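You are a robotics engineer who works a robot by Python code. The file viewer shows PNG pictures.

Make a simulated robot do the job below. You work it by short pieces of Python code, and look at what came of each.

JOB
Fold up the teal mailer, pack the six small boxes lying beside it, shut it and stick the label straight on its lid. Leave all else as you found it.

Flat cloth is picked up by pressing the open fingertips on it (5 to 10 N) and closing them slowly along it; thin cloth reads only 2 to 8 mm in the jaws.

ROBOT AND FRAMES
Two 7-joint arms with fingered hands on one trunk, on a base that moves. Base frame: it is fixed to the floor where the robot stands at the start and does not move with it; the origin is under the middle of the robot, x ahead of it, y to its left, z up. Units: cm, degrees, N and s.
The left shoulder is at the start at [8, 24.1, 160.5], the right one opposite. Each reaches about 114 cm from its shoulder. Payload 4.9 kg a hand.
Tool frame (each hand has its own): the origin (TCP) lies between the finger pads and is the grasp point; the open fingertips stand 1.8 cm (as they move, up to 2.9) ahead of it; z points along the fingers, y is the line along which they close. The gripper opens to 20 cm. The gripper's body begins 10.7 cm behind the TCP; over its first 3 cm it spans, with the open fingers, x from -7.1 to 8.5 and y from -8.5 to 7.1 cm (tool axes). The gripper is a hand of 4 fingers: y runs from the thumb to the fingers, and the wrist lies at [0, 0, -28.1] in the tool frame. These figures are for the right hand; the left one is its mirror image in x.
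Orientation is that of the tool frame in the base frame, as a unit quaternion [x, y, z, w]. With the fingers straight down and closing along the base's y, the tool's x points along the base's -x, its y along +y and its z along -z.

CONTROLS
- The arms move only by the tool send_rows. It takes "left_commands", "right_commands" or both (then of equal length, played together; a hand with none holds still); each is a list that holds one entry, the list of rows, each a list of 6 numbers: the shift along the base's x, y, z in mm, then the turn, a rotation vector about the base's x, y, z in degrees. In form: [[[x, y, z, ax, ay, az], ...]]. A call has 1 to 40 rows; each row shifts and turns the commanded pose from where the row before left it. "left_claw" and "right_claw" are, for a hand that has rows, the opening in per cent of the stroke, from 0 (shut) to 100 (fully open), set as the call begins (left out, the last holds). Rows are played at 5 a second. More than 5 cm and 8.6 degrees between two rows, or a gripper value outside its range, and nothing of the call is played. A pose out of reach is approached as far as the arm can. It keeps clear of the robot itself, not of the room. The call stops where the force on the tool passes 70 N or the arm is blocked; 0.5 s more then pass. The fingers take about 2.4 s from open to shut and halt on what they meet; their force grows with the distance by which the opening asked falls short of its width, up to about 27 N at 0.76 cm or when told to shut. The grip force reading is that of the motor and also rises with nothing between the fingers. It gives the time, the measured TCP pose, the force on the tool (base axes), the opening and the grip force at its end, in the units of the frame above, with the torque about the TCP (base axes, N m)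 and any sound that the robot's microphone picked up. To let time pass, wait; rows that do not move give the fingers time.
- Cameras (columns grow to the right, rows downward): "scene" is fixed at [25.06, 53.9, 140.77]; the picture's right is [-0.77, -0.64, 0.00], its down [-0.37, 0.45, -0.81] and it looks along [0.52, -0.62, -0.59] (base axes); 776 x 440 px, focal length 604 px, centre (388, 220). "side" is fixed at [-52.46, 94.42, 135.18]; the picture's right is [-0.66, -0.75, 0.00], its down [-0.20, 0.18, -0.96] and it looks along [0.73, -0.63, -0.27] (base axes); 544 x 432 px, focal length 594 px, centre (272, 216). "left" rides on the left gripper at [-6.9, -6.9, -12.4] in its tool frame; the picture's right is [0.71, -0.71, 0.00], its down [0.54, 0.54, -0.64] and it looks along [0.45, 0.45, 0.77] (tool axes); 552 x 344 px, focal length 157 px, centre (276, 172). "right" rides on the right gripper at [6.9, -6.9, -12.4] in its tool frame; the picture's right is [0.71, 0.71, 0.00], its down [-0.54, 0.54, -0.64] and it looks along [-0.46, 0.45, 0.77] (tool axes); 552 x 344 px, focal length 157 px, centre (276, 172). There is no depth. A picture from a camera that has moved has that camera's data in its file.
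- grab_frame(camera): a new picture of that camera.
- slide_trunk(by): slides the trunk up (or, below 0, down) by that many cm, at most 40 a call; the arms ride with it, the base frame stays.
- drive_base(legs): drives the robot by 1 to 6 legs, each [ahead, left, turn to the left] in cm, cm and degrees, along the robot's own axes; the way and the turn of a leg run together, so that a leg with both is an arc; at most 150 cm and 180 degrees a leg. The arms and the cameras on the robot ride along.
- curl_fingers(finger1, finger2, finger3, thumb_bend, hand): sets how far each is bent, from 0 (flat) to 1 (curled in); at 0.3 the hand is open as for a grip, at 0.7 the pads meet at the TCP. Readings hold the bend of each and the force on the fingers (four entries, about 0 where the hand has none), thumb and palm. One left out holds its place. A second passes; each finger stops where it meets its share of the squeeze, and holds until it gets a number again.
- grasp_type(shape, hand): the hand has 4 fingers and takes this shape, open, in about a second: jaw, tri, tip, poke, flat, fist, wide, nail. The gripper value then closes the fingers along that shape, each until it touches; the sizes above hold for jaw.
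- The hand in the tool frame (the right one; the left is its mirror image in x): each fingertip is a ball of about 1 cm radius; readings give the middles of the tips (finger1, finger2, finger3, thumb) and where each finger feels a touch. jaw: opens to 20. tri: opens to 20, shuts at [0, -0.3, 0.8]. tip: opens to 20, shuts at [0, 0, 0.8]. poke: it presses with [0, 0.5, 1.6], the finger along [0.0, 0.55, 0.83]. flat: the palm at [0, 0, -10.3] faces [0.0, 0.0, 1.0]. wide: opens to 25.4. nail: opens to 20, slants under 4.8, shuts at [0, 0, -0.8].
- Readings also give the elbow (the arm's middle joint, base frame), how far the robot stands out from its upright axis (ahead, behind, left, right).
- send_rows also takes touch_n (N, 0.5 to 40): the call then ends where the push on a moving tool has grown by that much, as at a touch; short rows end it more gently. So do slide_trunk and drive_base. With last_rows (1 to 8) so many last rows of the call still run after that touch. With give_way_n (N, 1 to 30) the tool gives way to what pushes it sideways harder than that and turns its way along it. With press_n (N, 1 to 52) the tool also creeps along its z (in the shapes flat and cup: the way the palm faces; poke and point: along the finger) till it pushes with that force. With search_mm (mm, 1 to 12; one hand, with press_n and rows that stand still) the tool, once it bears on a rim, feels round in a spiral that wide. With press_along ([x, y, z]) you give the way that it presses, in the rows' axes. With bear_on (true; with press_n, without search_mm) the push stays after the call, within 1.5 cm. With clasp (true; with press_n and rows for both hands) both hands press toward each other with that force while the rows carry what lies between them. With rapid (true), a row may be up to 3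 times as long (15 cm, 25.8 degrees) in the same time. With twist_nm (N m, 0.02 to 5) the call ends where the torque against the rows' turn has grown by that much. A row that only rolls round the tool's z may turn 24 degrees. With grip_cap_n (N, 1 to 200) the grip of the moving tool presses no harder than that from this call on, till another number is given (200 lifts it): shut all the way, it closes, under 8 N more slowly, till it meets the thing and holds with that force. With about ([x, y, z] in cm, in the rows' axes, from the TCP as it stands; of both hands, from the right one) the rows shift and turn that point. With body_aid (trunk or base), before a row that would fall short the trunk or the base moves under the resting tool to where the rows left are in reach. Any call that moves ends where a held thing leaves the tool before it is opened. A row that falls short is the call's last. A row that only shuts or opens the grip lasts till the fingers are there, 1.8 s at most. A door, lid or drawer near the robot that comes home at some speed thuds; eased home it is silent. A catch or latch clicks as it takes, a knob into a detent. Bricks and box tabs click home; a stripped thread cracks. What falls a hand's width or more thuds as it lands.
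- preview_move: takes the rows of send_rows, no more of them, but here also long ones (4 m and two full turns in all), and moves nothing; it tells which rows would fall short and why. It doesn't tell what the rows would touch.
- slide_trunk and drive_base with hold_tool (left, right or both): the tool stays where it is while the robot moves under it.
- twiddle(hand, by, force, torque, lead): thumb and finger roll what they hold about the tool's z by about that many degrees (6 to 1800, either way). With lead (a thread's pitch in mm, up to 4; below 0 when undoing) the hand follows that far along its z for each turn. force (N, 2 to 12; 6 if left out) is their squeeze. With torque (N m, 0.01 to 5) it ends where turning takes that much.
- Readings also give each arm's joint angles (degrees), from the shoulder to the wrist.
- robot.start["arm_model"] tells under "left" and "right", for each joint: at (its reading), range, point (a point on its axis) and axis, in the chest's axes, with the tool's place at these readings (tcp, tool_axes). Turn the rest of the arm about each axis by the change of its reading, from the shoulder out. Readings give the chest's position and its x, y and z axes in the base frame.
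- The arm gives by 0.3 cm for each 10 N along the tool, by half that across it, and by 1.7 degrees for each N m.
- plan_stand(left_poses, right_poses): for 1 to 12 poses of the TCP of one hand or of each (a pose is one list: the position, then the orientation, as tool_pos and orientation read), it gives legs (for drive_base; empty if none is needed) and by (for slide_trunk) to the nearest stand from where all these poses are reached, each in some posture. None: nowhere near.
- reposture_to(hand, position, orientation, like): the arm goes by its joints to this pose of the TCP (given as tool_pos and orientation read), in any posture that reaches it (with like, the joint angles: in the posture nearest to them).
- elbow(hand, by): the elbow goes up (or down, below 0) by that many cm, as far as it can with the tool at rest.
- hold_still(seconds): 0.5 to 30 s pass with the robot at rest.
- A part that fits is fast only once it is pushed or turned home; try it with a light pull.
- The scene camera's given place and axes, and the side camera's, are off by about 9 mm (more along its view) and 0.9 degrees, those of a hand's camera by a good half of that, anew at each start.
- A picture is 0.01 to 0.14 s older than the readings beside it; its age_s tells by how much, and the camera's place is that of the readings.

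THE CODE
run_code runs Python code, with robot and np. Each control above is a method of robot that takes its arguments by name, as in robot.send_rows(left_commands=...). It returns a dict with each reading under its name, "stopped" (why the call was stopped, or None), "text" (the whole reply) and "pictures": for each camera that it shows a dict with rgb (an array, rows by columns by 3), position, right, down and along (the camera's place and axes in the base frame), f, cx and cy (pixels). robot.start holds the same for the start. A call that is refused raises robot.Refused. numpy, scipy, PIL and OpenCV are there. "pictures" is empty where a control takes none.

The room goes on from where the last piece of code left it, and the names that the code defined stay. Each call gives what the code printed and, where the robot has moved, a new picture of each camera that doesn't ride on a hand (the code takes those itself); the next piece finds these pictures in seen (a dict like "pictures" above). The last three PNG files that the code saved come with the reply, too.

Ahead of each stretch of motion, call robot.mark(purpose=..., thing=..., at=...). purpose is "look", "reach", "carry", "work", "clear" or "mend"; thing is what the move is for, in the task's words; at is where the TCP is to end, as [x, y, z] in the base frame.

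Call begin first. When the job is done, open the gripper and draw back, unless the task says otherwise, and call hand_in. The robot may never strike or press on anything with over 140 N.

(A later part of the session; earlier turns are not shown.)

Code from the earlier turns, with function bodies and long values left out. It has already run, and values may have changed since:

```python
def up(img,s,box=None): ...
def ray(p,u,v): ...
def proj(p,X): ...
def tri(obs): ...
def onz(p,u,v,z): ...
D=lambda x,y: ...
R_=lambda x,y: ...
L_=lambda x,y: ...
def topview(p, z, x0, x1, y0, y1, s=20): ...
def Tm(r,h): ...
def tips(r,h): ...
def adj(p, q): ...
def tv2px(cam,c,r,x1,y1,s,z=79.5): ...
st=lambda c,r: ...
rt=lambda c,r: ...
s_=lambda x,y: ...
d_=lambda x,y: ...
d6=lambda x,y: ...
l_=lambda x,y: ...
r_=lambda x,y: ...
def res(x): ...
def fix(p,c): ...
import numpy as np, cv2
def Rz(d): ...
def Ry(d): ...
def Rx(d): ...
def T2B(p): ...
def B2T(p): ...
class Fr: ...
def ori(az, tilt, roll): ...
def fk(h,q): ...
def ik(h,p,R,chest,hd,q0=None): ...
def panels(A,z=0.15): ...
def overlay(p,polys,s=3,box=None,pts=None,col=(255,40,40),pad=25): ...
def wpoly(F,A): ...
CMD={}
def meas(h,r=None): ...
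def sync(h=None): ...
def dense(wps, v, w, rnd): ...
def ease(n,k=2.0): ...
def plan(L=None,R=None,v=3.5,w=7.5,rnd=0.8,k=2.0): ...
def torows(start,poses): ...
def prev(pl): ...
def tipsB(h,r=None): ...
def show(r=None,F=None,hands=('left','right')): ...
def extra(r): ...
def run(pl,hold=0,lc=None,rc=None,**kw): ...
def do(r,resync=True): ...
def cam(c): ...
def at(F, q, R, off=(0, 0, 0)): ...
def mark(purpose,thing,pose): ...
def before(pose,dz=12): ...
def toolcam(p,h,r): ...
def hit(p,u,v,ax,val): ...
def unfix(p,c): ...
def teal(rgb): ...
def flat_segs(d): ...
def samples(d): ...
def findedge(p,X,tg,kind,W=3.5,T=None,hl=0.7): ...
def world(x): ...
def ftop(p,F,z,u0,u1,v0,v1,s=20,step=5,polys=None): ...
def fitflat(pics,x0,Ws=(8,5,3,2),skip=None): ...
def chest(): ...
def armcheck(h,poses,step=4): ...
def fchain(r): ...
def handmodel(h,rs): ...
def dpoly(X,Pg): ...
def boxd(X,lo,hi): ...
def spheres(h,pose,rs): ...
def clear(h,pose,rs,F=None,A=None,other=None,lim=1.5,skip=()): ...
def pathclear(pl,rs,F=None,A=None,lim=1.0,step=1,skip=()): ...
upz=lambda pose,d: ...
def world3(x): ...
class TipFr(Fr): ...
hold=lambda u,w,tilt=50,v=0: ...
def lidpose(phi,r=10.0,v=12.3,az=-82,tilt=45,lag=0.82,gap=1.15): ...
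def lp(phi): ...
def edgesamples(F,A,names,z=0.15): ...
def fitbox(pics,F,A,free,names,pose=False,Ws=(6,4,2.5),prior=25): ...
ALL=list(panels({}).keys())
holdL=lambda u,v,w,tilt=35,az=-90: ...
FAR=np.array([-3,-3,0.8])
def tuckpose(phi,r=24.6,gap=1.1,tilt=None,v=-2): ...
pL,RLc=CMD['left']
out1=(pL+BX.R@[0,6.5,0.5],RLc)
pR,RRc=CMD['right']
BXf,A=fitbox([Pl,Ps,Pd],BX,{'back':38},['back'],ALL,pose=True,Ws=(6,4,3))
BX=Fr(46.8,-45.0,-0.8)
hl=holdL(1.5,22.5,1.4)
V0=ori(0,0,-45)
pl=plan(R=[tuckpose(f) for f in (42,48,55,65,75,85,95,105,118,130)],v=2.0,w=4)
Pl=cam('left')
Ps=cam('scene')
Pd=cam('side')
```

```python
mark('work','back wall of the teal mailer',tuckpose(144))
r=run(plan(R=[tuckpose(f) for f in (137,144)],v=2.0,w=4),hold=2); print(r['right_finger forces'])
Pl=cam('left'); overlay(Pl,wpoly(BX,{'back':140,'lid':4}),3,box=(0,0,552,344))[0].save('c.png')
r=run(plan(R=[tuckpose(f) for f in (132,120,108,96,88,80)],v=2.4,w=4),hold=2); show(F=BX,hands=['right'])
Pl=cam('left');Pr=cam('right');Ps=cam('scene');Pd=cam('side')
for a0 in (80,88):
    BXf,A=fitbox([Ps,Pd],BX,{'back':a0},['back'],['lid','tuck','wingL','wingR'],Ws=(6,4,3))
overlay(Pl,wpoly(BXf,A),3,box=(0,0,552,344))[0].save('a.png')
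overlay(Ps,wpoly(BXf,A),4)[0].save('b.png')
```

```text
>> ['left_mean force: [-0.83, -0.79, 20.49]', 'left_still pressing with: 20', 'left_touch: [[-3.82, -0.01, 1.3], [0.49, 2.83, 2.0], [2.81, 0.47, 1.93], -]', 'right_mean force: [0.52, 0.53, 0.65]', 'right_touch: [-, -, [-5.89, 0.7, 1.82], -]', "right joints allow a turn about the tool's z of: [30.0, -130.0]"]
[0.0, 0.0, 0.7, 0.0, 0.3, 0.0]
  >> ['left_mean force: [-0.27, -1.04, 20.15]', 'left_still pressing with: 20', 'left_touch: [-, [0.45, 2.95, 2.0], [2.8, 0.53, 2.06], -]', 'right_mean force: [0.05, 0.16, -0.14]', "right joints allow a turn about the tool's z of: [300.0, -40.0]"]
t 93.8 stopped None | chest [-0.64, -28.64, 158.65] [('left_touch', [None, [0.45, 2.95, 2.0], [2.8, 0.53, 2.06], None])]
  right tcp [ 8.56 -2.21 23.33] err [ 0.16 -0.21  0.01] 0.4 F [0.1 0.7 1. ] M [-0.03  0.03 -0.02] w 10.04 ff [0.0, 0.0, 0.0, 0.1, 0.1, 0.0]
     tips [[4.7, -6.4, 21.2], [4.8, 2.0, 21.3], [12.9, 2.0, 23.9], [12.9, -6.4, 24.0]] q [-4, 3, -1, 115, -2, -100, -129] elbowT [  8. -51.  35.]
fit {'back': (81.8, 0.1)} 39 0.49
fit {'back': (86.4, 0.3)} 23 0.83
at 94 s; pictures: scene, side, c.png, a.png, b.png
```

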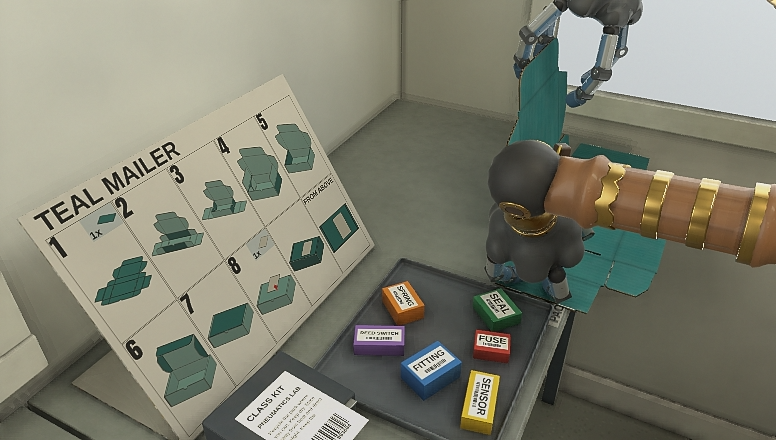

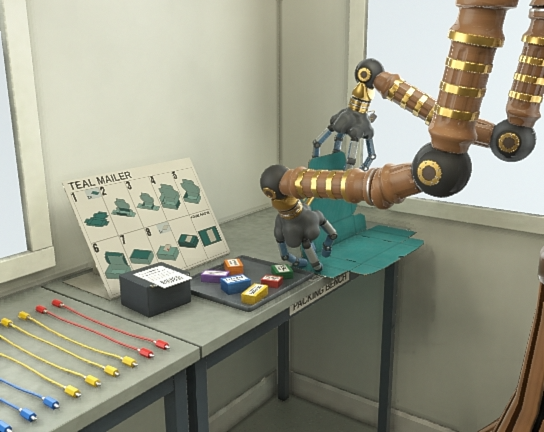

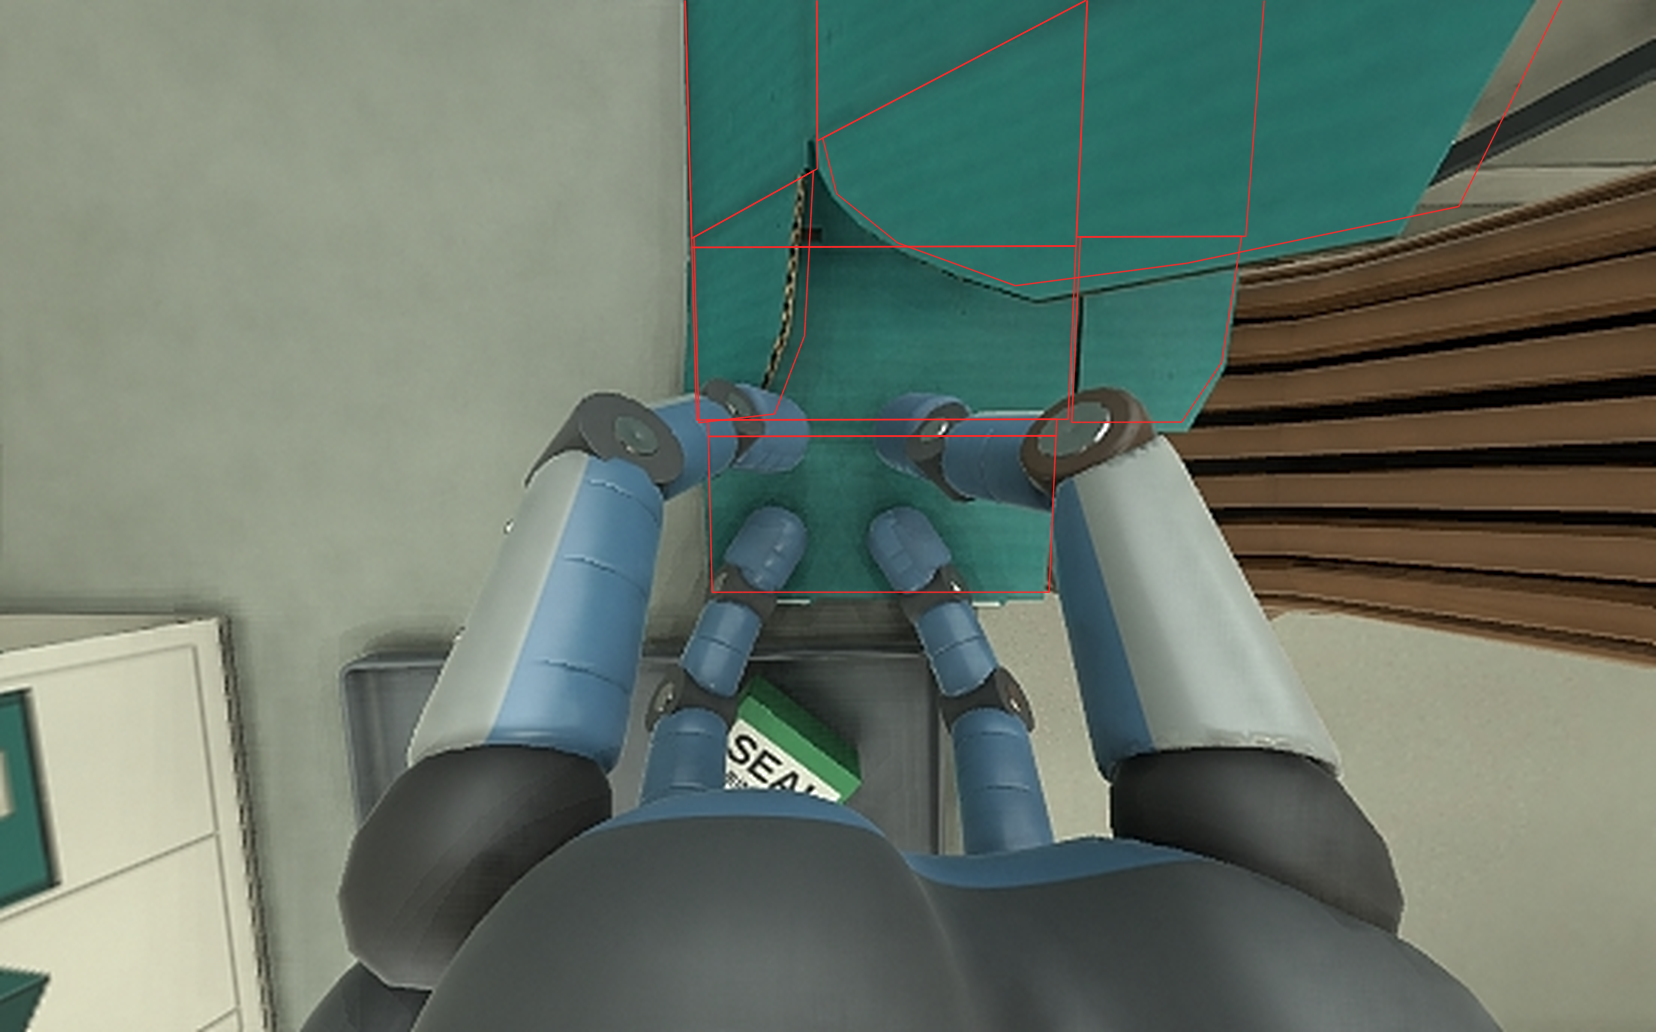

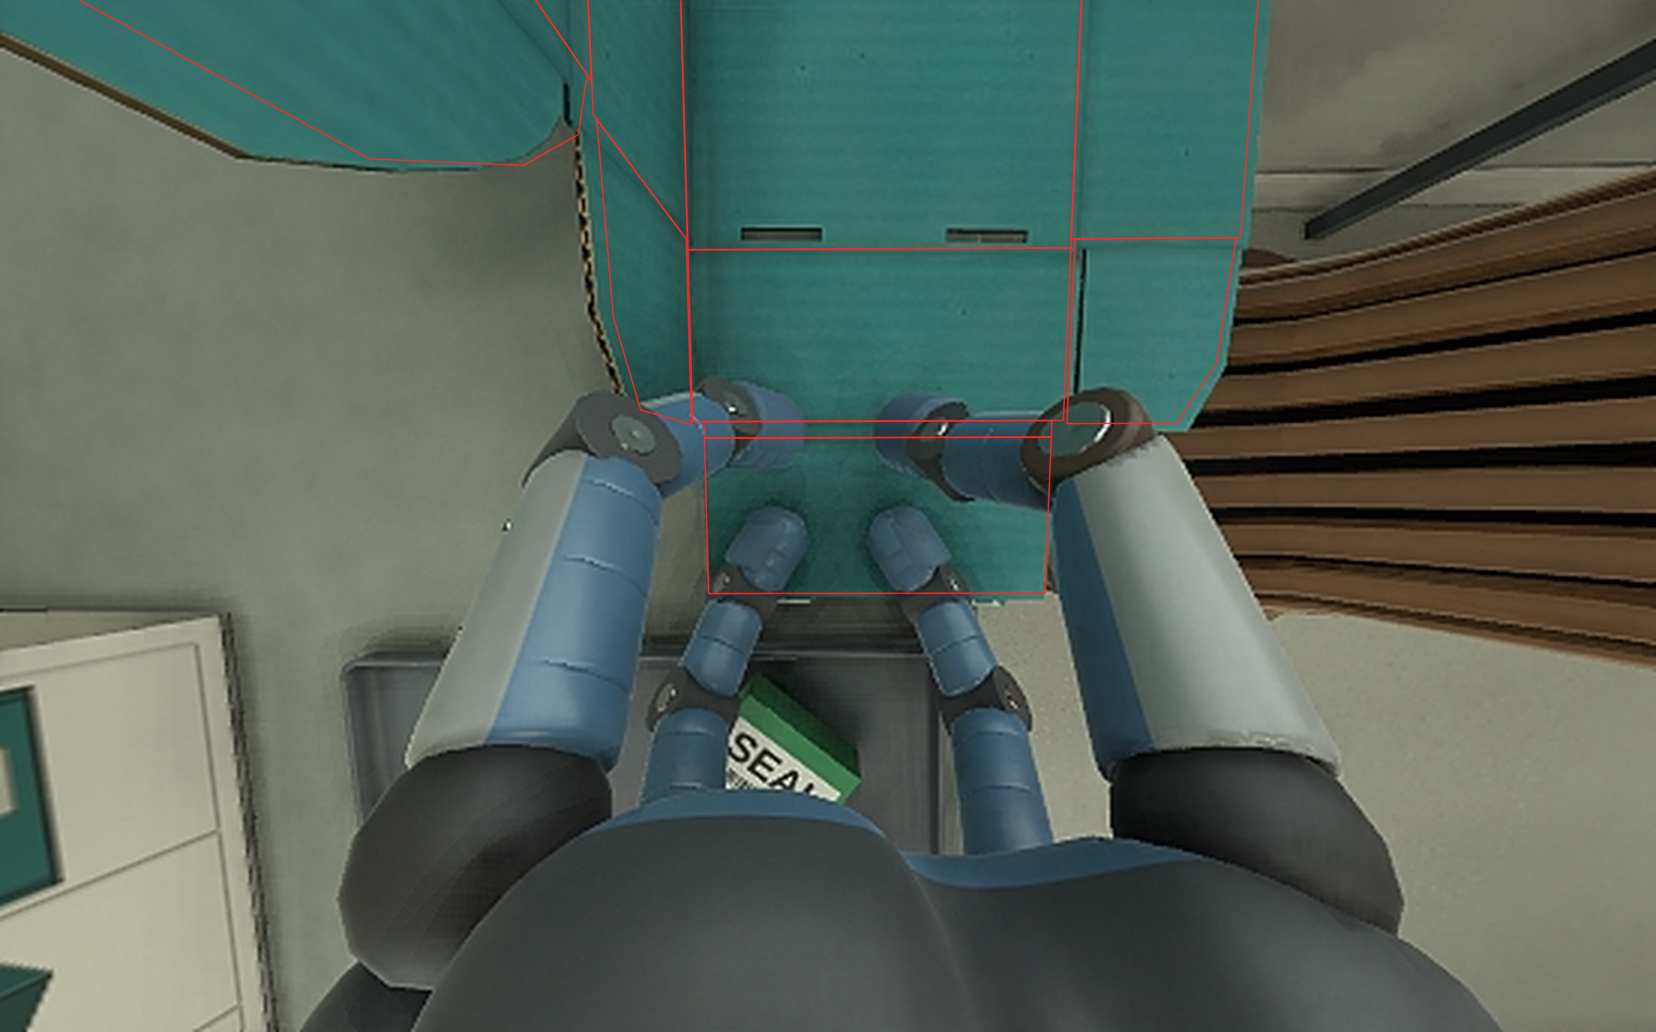

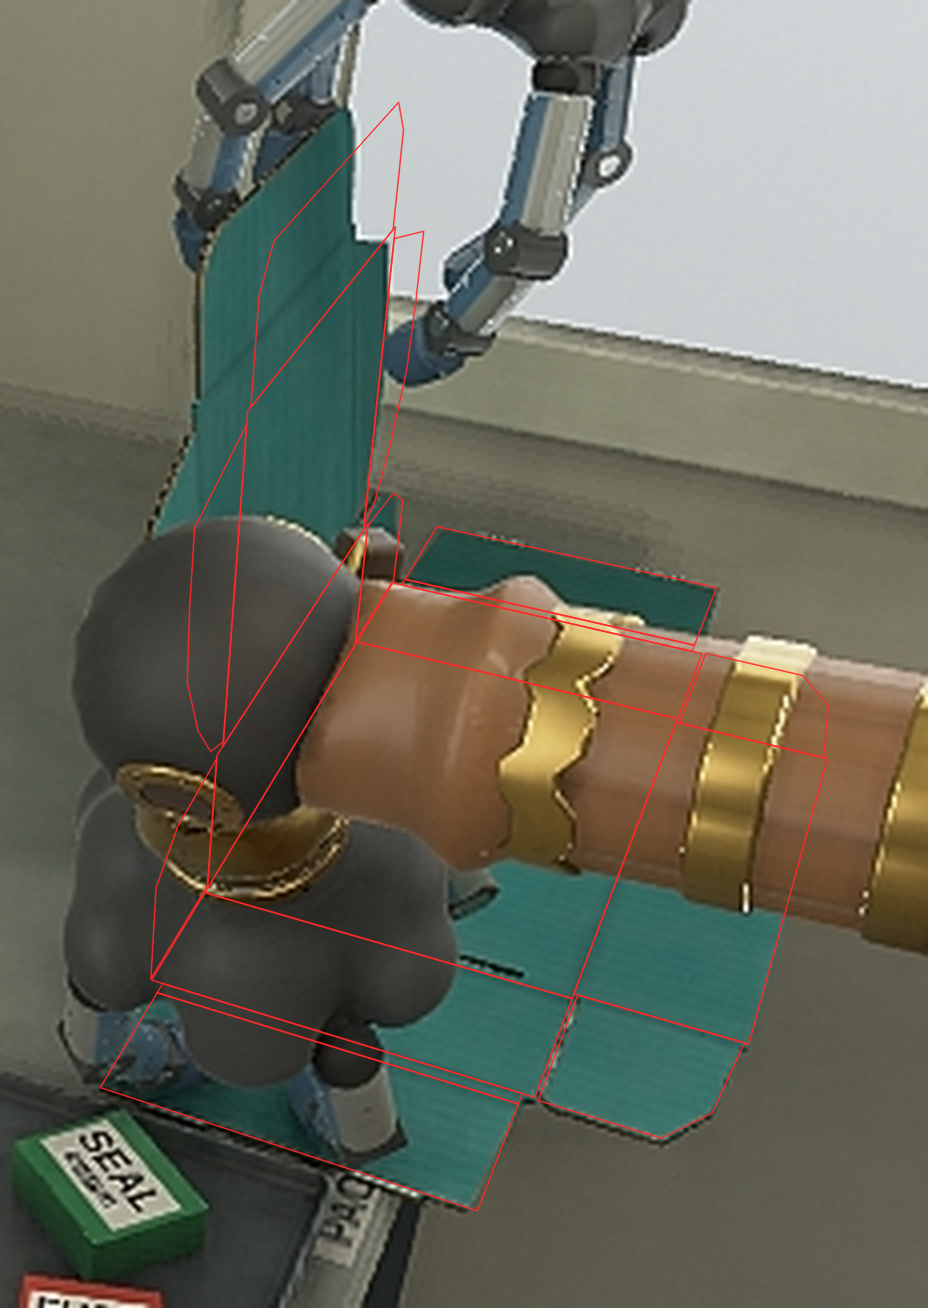

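```python
overlay(Pr,wpoly(BX,{'back':81.8}),3,box=(0,0,552,344))[0].save('a.png')
up(Pr['rgb'],7,(150,80,330,260)).save('b.png')
r=robot.hold_still(seconds=2); print(r['right_finger forces'],(np.array(r['right_mean force'])@BX.R).round(2))
```

```text
[0.0, 0.0, 0.0, 0.0, 0.2, 0.0] [0.12 0.15 0.01]
at 96 s; pictures: scene, side, a.png, b.png
```

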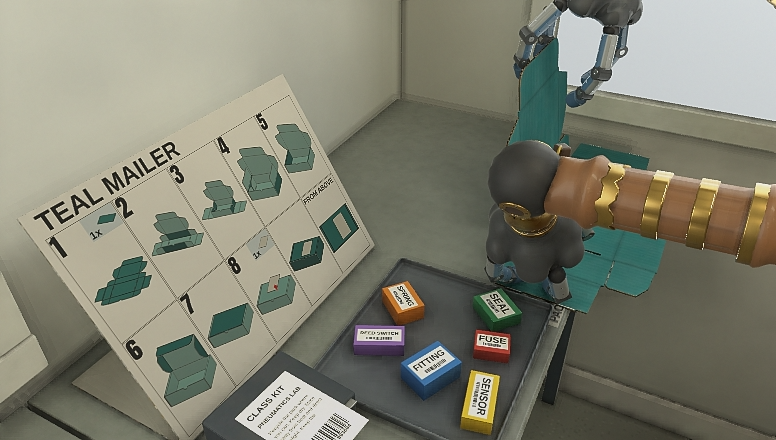

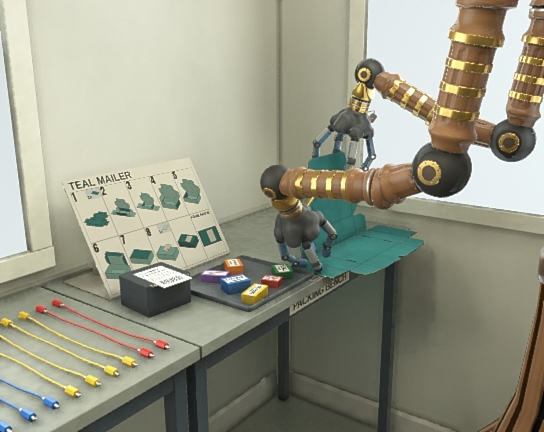

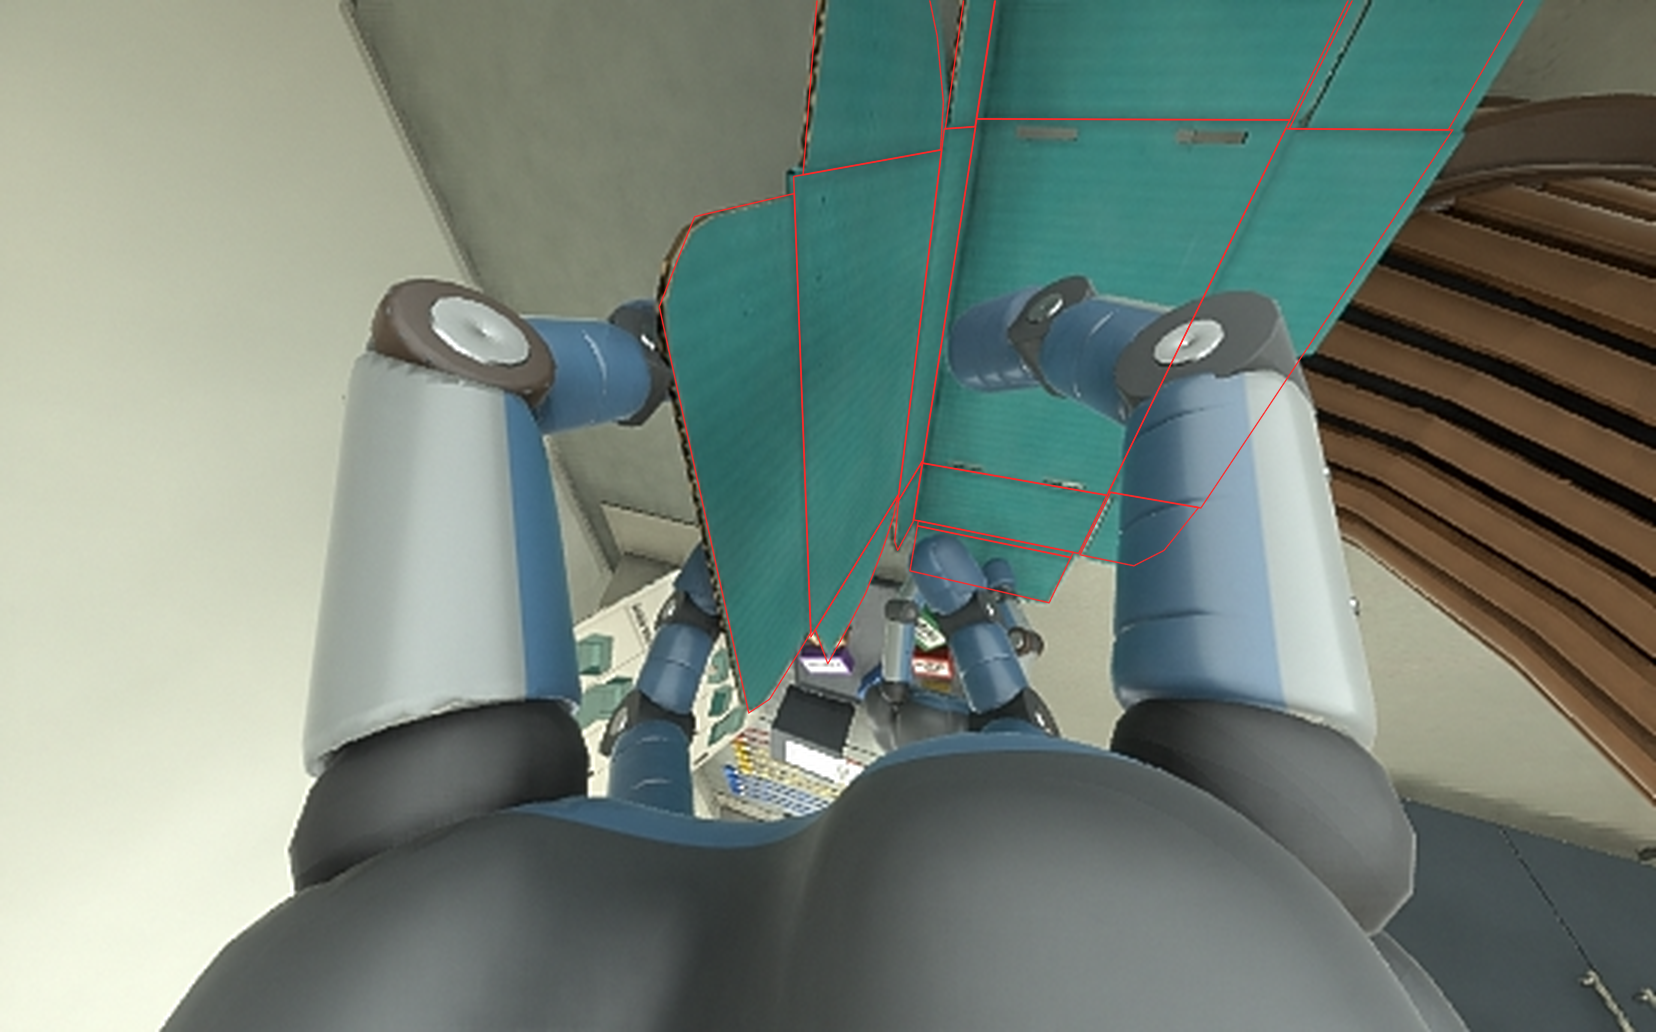

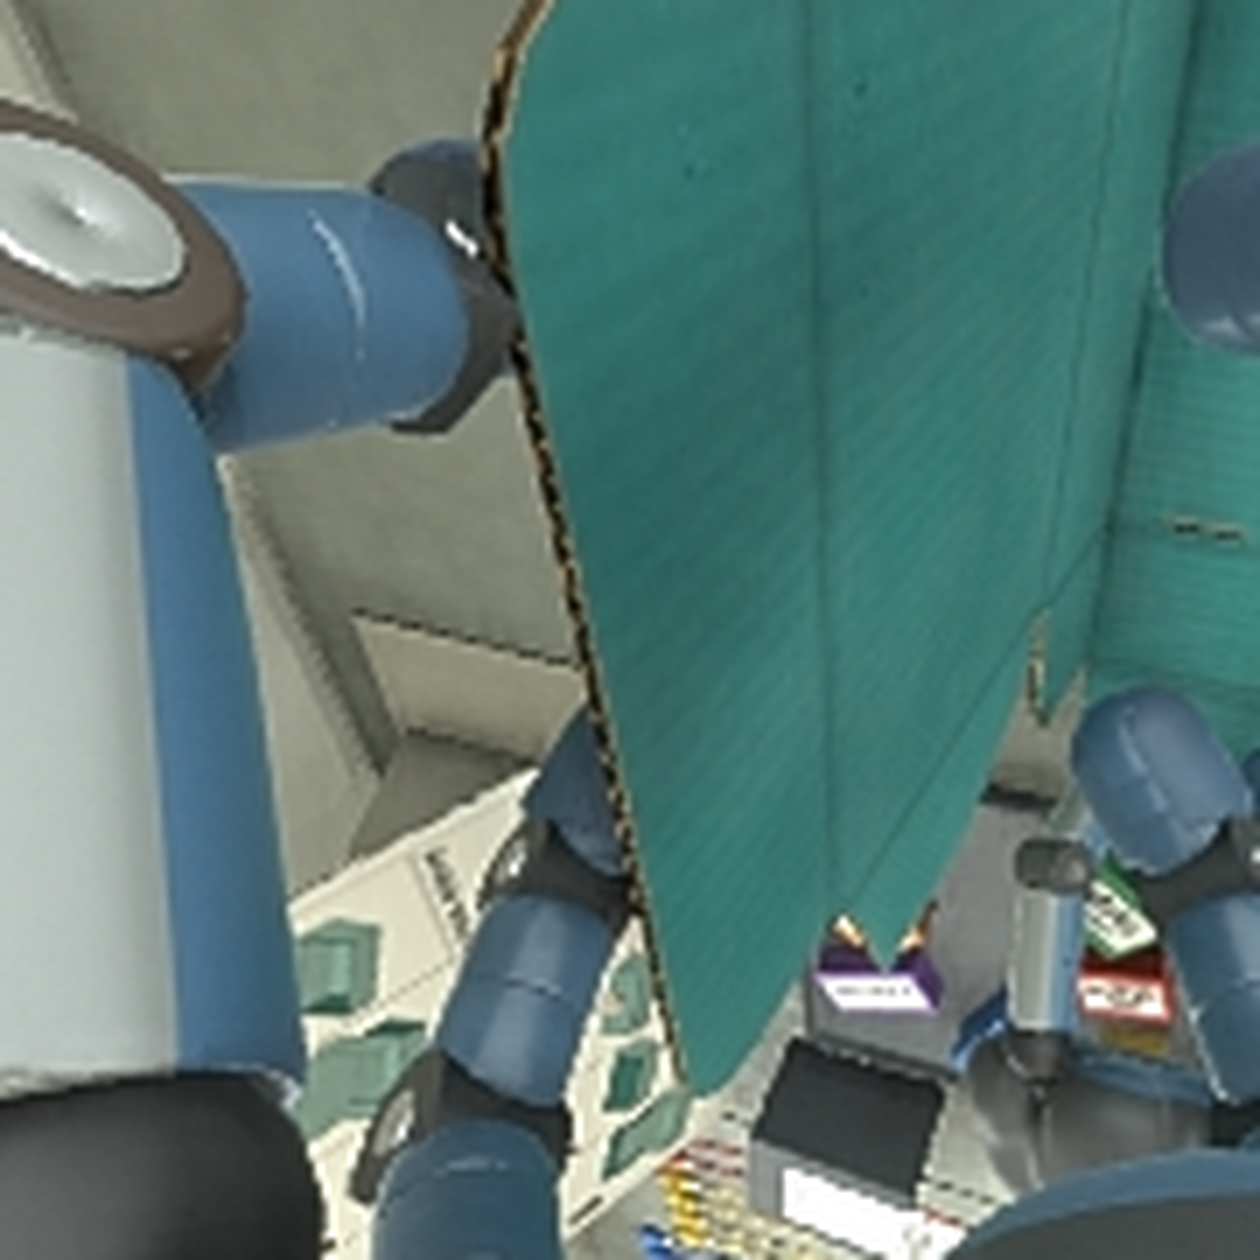

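```python
r=run(plan(R=[tuckpose(f) for f in (75,70)],v=1.5,w=4),hold=1)
Pr=cam('right');Ps=cam('scene');Pd=cam('side')
for a0 in (72,77,82):
    BXf,A=fitbox([Ps,Pd,Pr],BX,{'back':a0},['back'],['lid','tuck','wingL','wingR'],Ws=(8,4,3))
print(clear('right',meas('right'),6,BX,{'back':72},lim=3))
up(Pr['rgb'],4,(100,0,400,300)).save('b.png')
```

```text
>> ['left_still pressing with: 20', 'left_touch: [-, [0.64, 2.82, 1.87], [2.95, 0.72, 1.77], -]', "right joints allow a turn about the tool's z of: [310.0, -40.0]"]
fit {'back': (71.7, 0.1)} 56 0.65
fit {'back': (77.4, 0.2)} 37 1.01
fit {'back': (77.3, 0.3)} 33 1.02
{'tuck': (0.6, 'thmid')}
at 97 s; pictures: scene, side, b.png
```

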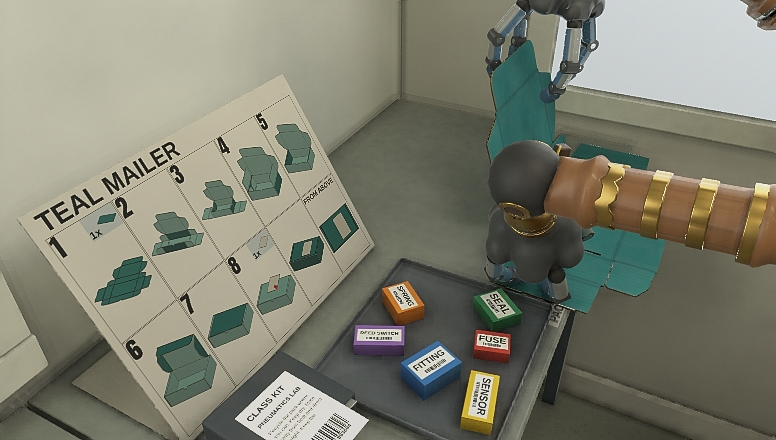

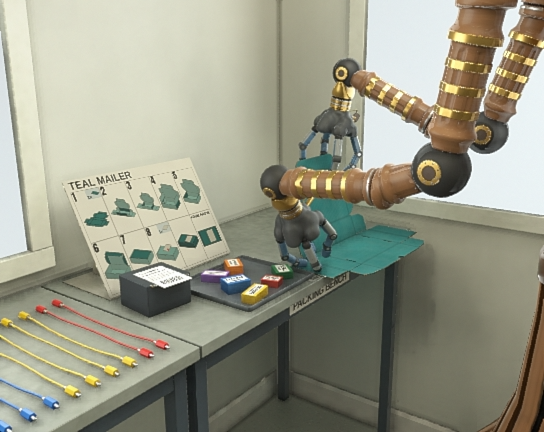

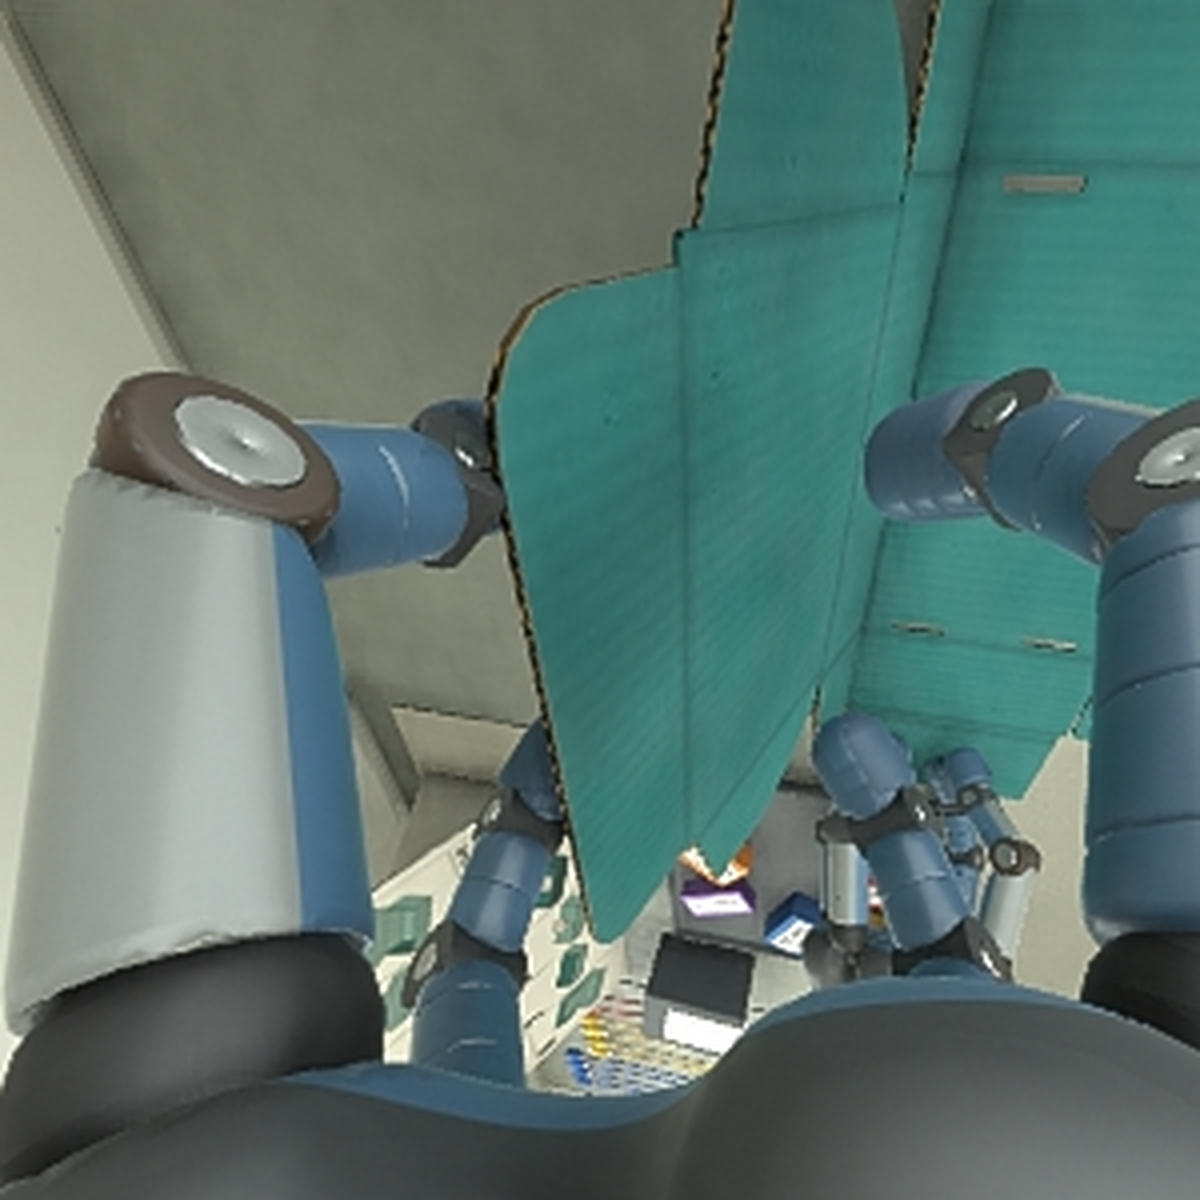

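```python
mark('work','back wall of the teal mailer',tuckpose(179))
pl=plan(R=[tuckpose(f) for f in (78,88,100,112,124,136,148,160,170)],v=2.6,w=4); prev(pl)
r=run(pl,hold=2); show(F=BX)
r=run(plan(R=[tuckpose(f) for f in (175,179)],v=1.0,w=4),hold=2); show(F=BX)
Pl=cam('left');Pd=cam('side')
overlay(Pl,wpoly(BX,{'back':173,'lid':7}),3,box=(0,0,552,344))[0].save('a.png')
overlay(Pd,wpoly(BX,{'back':173,'lid':7}),7)[0].save('b.png')
```

```text
preview 18 rows: every row is in reach
right fingertips at the last pose, as now bent (base frame): [[32.7, -45.3, 82.2], [31.1, -37.0, 82.2], [38.8, -35.5, 85.4], [40.5, -43.8, 85.4]]
  >> ['left_mean force: [0.97, 2.25, 21.05]', 'left_still pressing with: 20', 'left_touch: [[-3.7, -0.18, 1.46], [0.52, 2.7, 1.84], [2.72, 0.6, 1.93], -]', 'right_mean force: [0.45, -0.12, 1.03]', 'right_touch: [-, -, [-5.89, 0.56, 1.85], -]', "right joints allow a turn about the tool's z of: [20.0, -130.0]"]
t 101.8 stopped None | chest [-0.87, -28.67, 158.77] [('left_touch', [[-3.7, -0.18, 1.46], [0.52, 2.7, 1.84], [2.72, 0.6, 1.93], None]), ('right_touch', [None, None, [-5.89, 0.56, 1.85], None])]
  left tcp [ 1.75 21.32  3.17] err [ 0.25  0.1  -0.4 ] 0.4 F [ 1.2  2.9 20.9] M [ 0.2   0.03 -0.08] w 3.99 ff [1.2, 8.0, 13.0, 0.0, 0.0, 0.0]
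     tips [[3.8, 19.1, 3.7], [3.8, 22.5, 1.3], [-0.3, 22.6, 1.3], [-0.4, 19.1, 3.7]] q [-11, 4, 7, 80, 35, -83, 44] elbowT [ 9. -5. 34.]
  right tcp [-20.38  -2.22   4.55] err [ 0.21 -0.22 -0.06] 0.5 F [-0.1 -0.2  0.5] M [ 0.02 -0.05 -0.03] w 10.04 ff [0.0, 0.0, 1.1, 0.0, 0.0, 0.0]
     tips [[-24.1, -6.4, 2.2], [-24.0, 2.0, 2.2], [-16.4, 1.9, 5.4], [-16.2, -6.4, 5.5]] q [-5, -39, -5, 120, -8, -58, -122] elbowT [-24. -54.  41.]
  >> ['left_mean force: [1.39, 1.66, 20.45]', 'left_still pressing with: 20', 'left_touch: [[-3.66, -0.04, 1.39], [0.59, 2.71, 1.85], [2.89, 0.58, 1.89], -]', 'right_mean force: [0.07, 0.18, 1.26]', 'right_touch: [-, -, [-5.9, 0.5, 1.99], -]', "right joints allow a turn about the tool's z of: [20.0, -130.0]"]
t 103.9 stopped None | chest [-0.78, -28.69, 158.7] [('left_touch', [[-3.66, -0.04, 1.39], [0.59, 2.71, 1.85], [2.89, 0.58, 1.89], None]), ('right_touch', [None, None, [-5.9, 0.5, 1.99], None])]
  left tcp [ 1.77 21.3   3.2 ] err [ 0.27  0.08 -0.37] 0.5 F [ 1.7  1.5 21. ] M [ 0.16  0.01 -0.02] w 3.99 ff [1.8, 7.8, 12.4, 0.0, 0.0, 0.0]
     tips [[3.8, 19.1, 3.8], [3.7, 22.7, 1.3], [-0.3, 22.5, 1.3], [-0.4, 19.1, 3.7]] q [-11, 4, 7, 80, 35, -83, 44] elbowT [ 8. -5. 34.]
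  right tcp [-21.    -2.22   0.84] err [ 0.13 -0.22  0.01] 0.5 F [-0.7  0.4  1.1] M [ 0.04 -0.04  0.03] w 10.04 ff [0.0, 0.1, 1.1, 0.0, 0.1, 0.0]
     tips [[-24.7, -6.4, -1.5], [-24.6, 2.0, -1.5], [-16.8, 2.0, 1.7], [-16.8, -6.4, 1.8]] q [-5, -38, -5, 114, -8, -54, -122] elbowT [-23. -54.  41.]
at 104 s; pictures: scene, side, a.png, b.png
```

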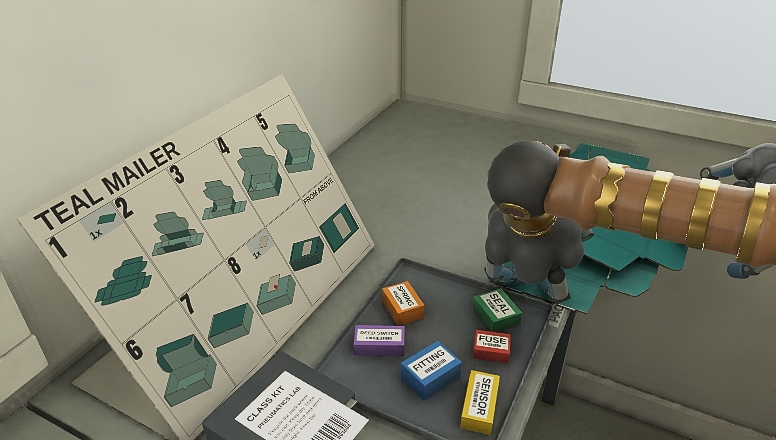

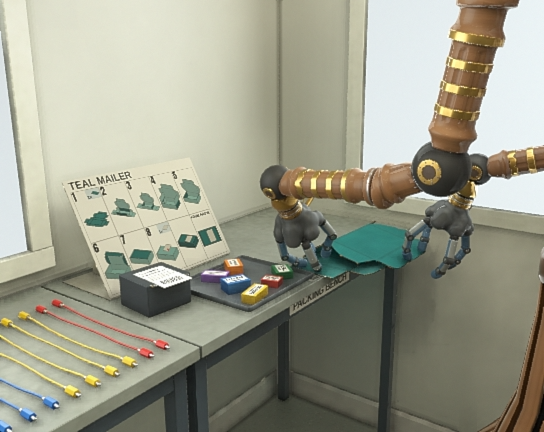

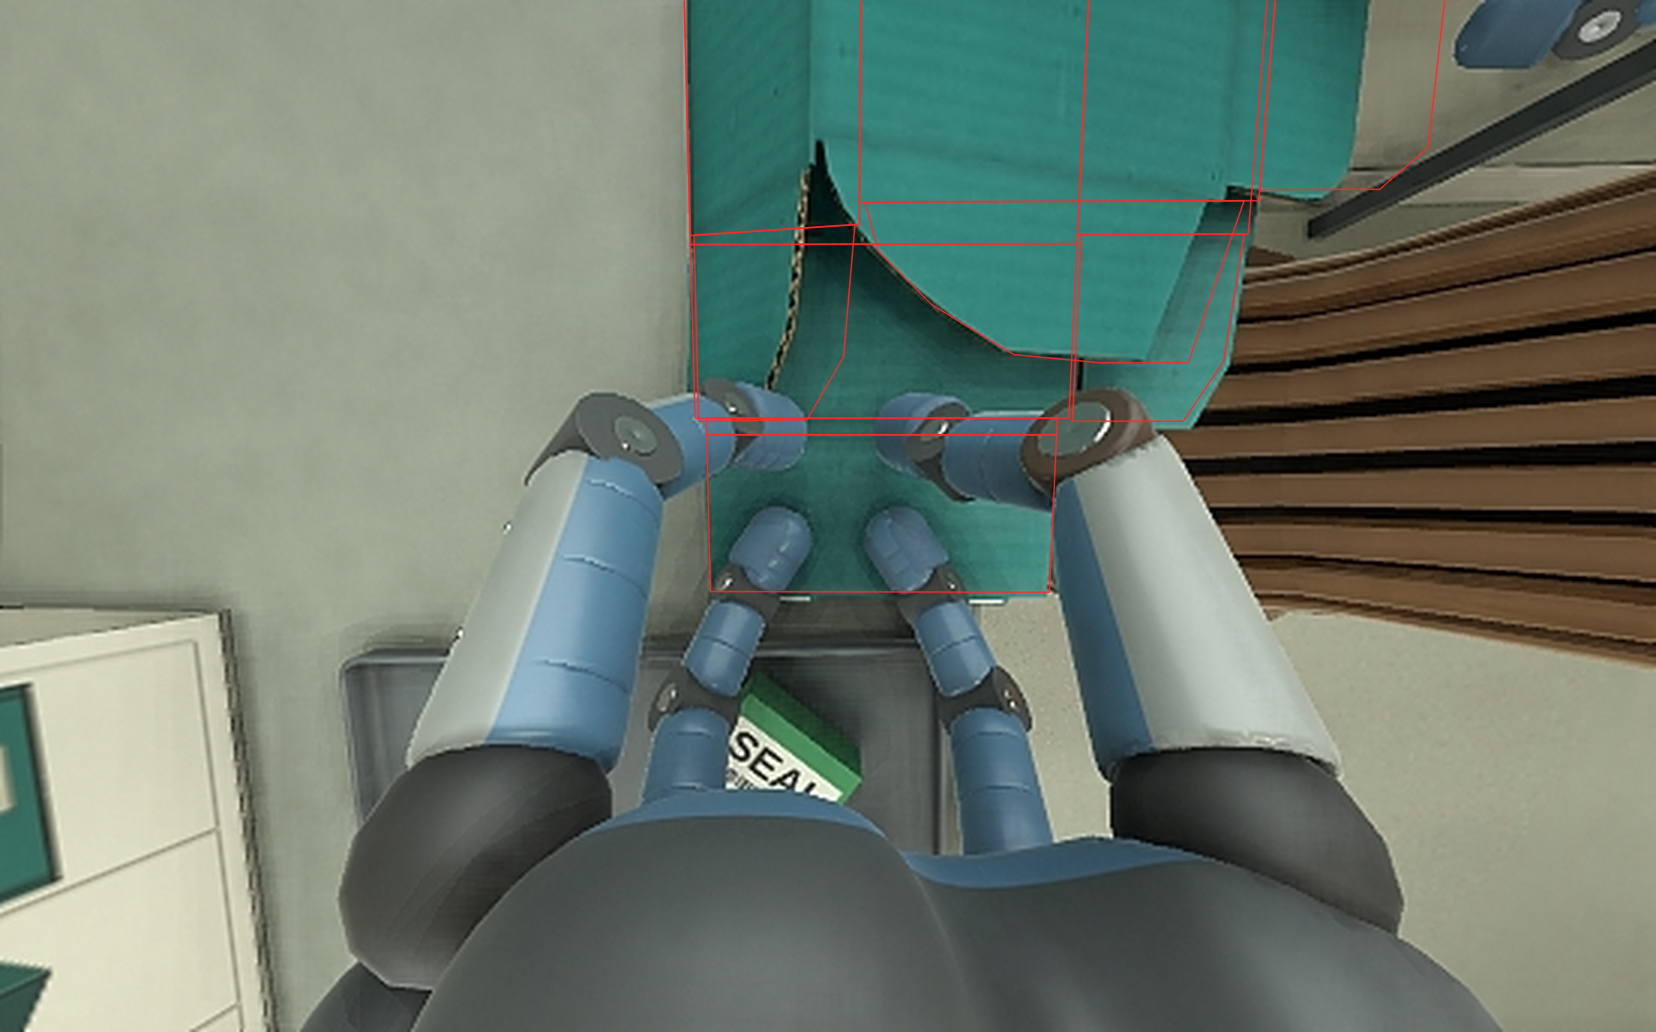

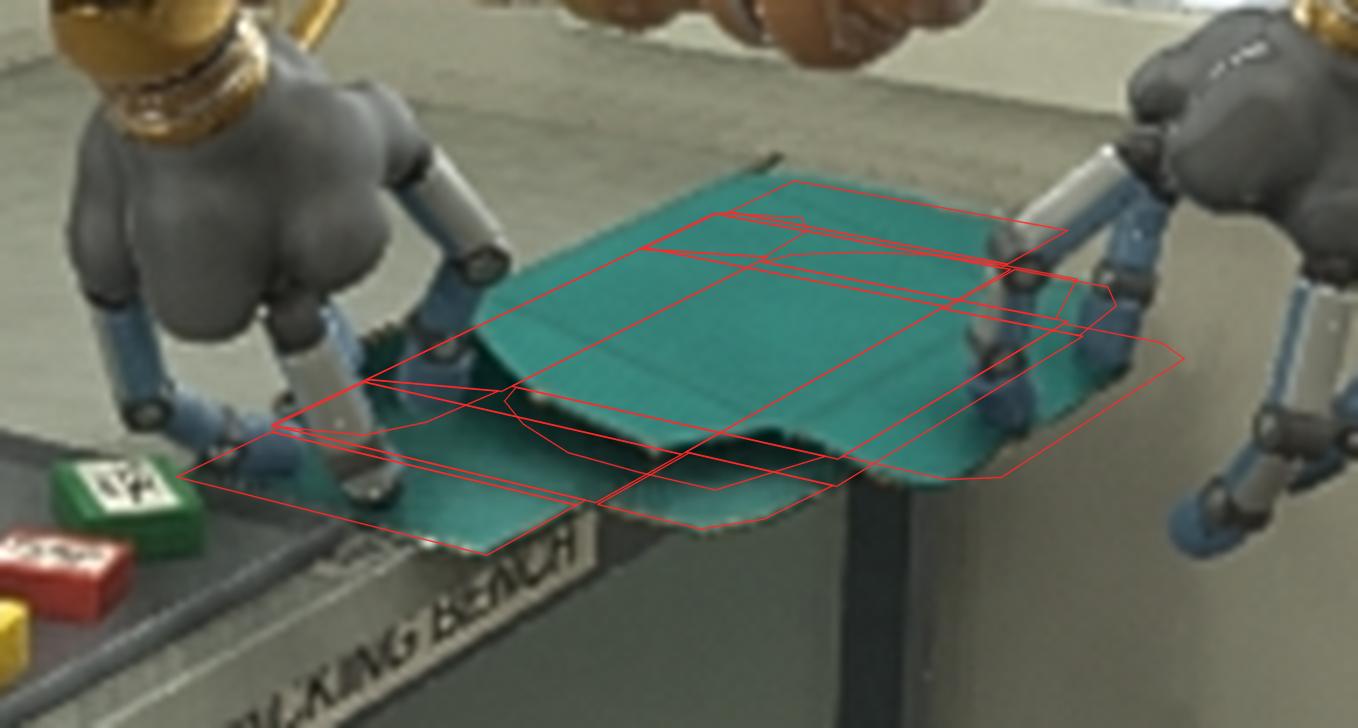

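```python
Pr=cam('right');Ps=cam('scene')
def corner(p,u,v,s=3): return ray(p,u/s,v/s)
for a0 in (132,138,144):
    BXf,A=fitbox([Pl,Pd],BX,{'back':a0,'lid':188-a0,'tuck':2},['back','lid','tuck','earbL'],['lid','tuck','wingL','wingR','earbL'],Ws=(8,4,3))
overlay(Pl,wpoly(BX,{'back':135,'lid':55,'tuck':2}),5,box=(200,0,500,180))[0].save('a.png')
overlay(Pd,wpoly(BX,{'back':135,'lid':55,'tuck':2}),7)[0].save('b.png')
up(Pl['rgb'],12,(215,90,305,180)).save('c.png')
```

```text
fit {'back': (137.3, 0.8), 'lid': (52.5, 1.6), 'tuck': (11.3, 5.5), 'earbL': (-2.8, 1.5)} 33 0.28
fit {'back': (137.6, 0.8), 'lid': (52.3, 1.9), 'tuck': (6.4, 5.1), 'earbL': (-2.8, 1.5)} 35 0.22
fit {'back': (137.6, 0.8), 'lid': (52.3, 1.9), 'tuck': (6.6, 5.2), 'earbL': (-2.8, 1.5)} 35 0.26
at 104 s; pictures: a.png, b.png, c.png
```

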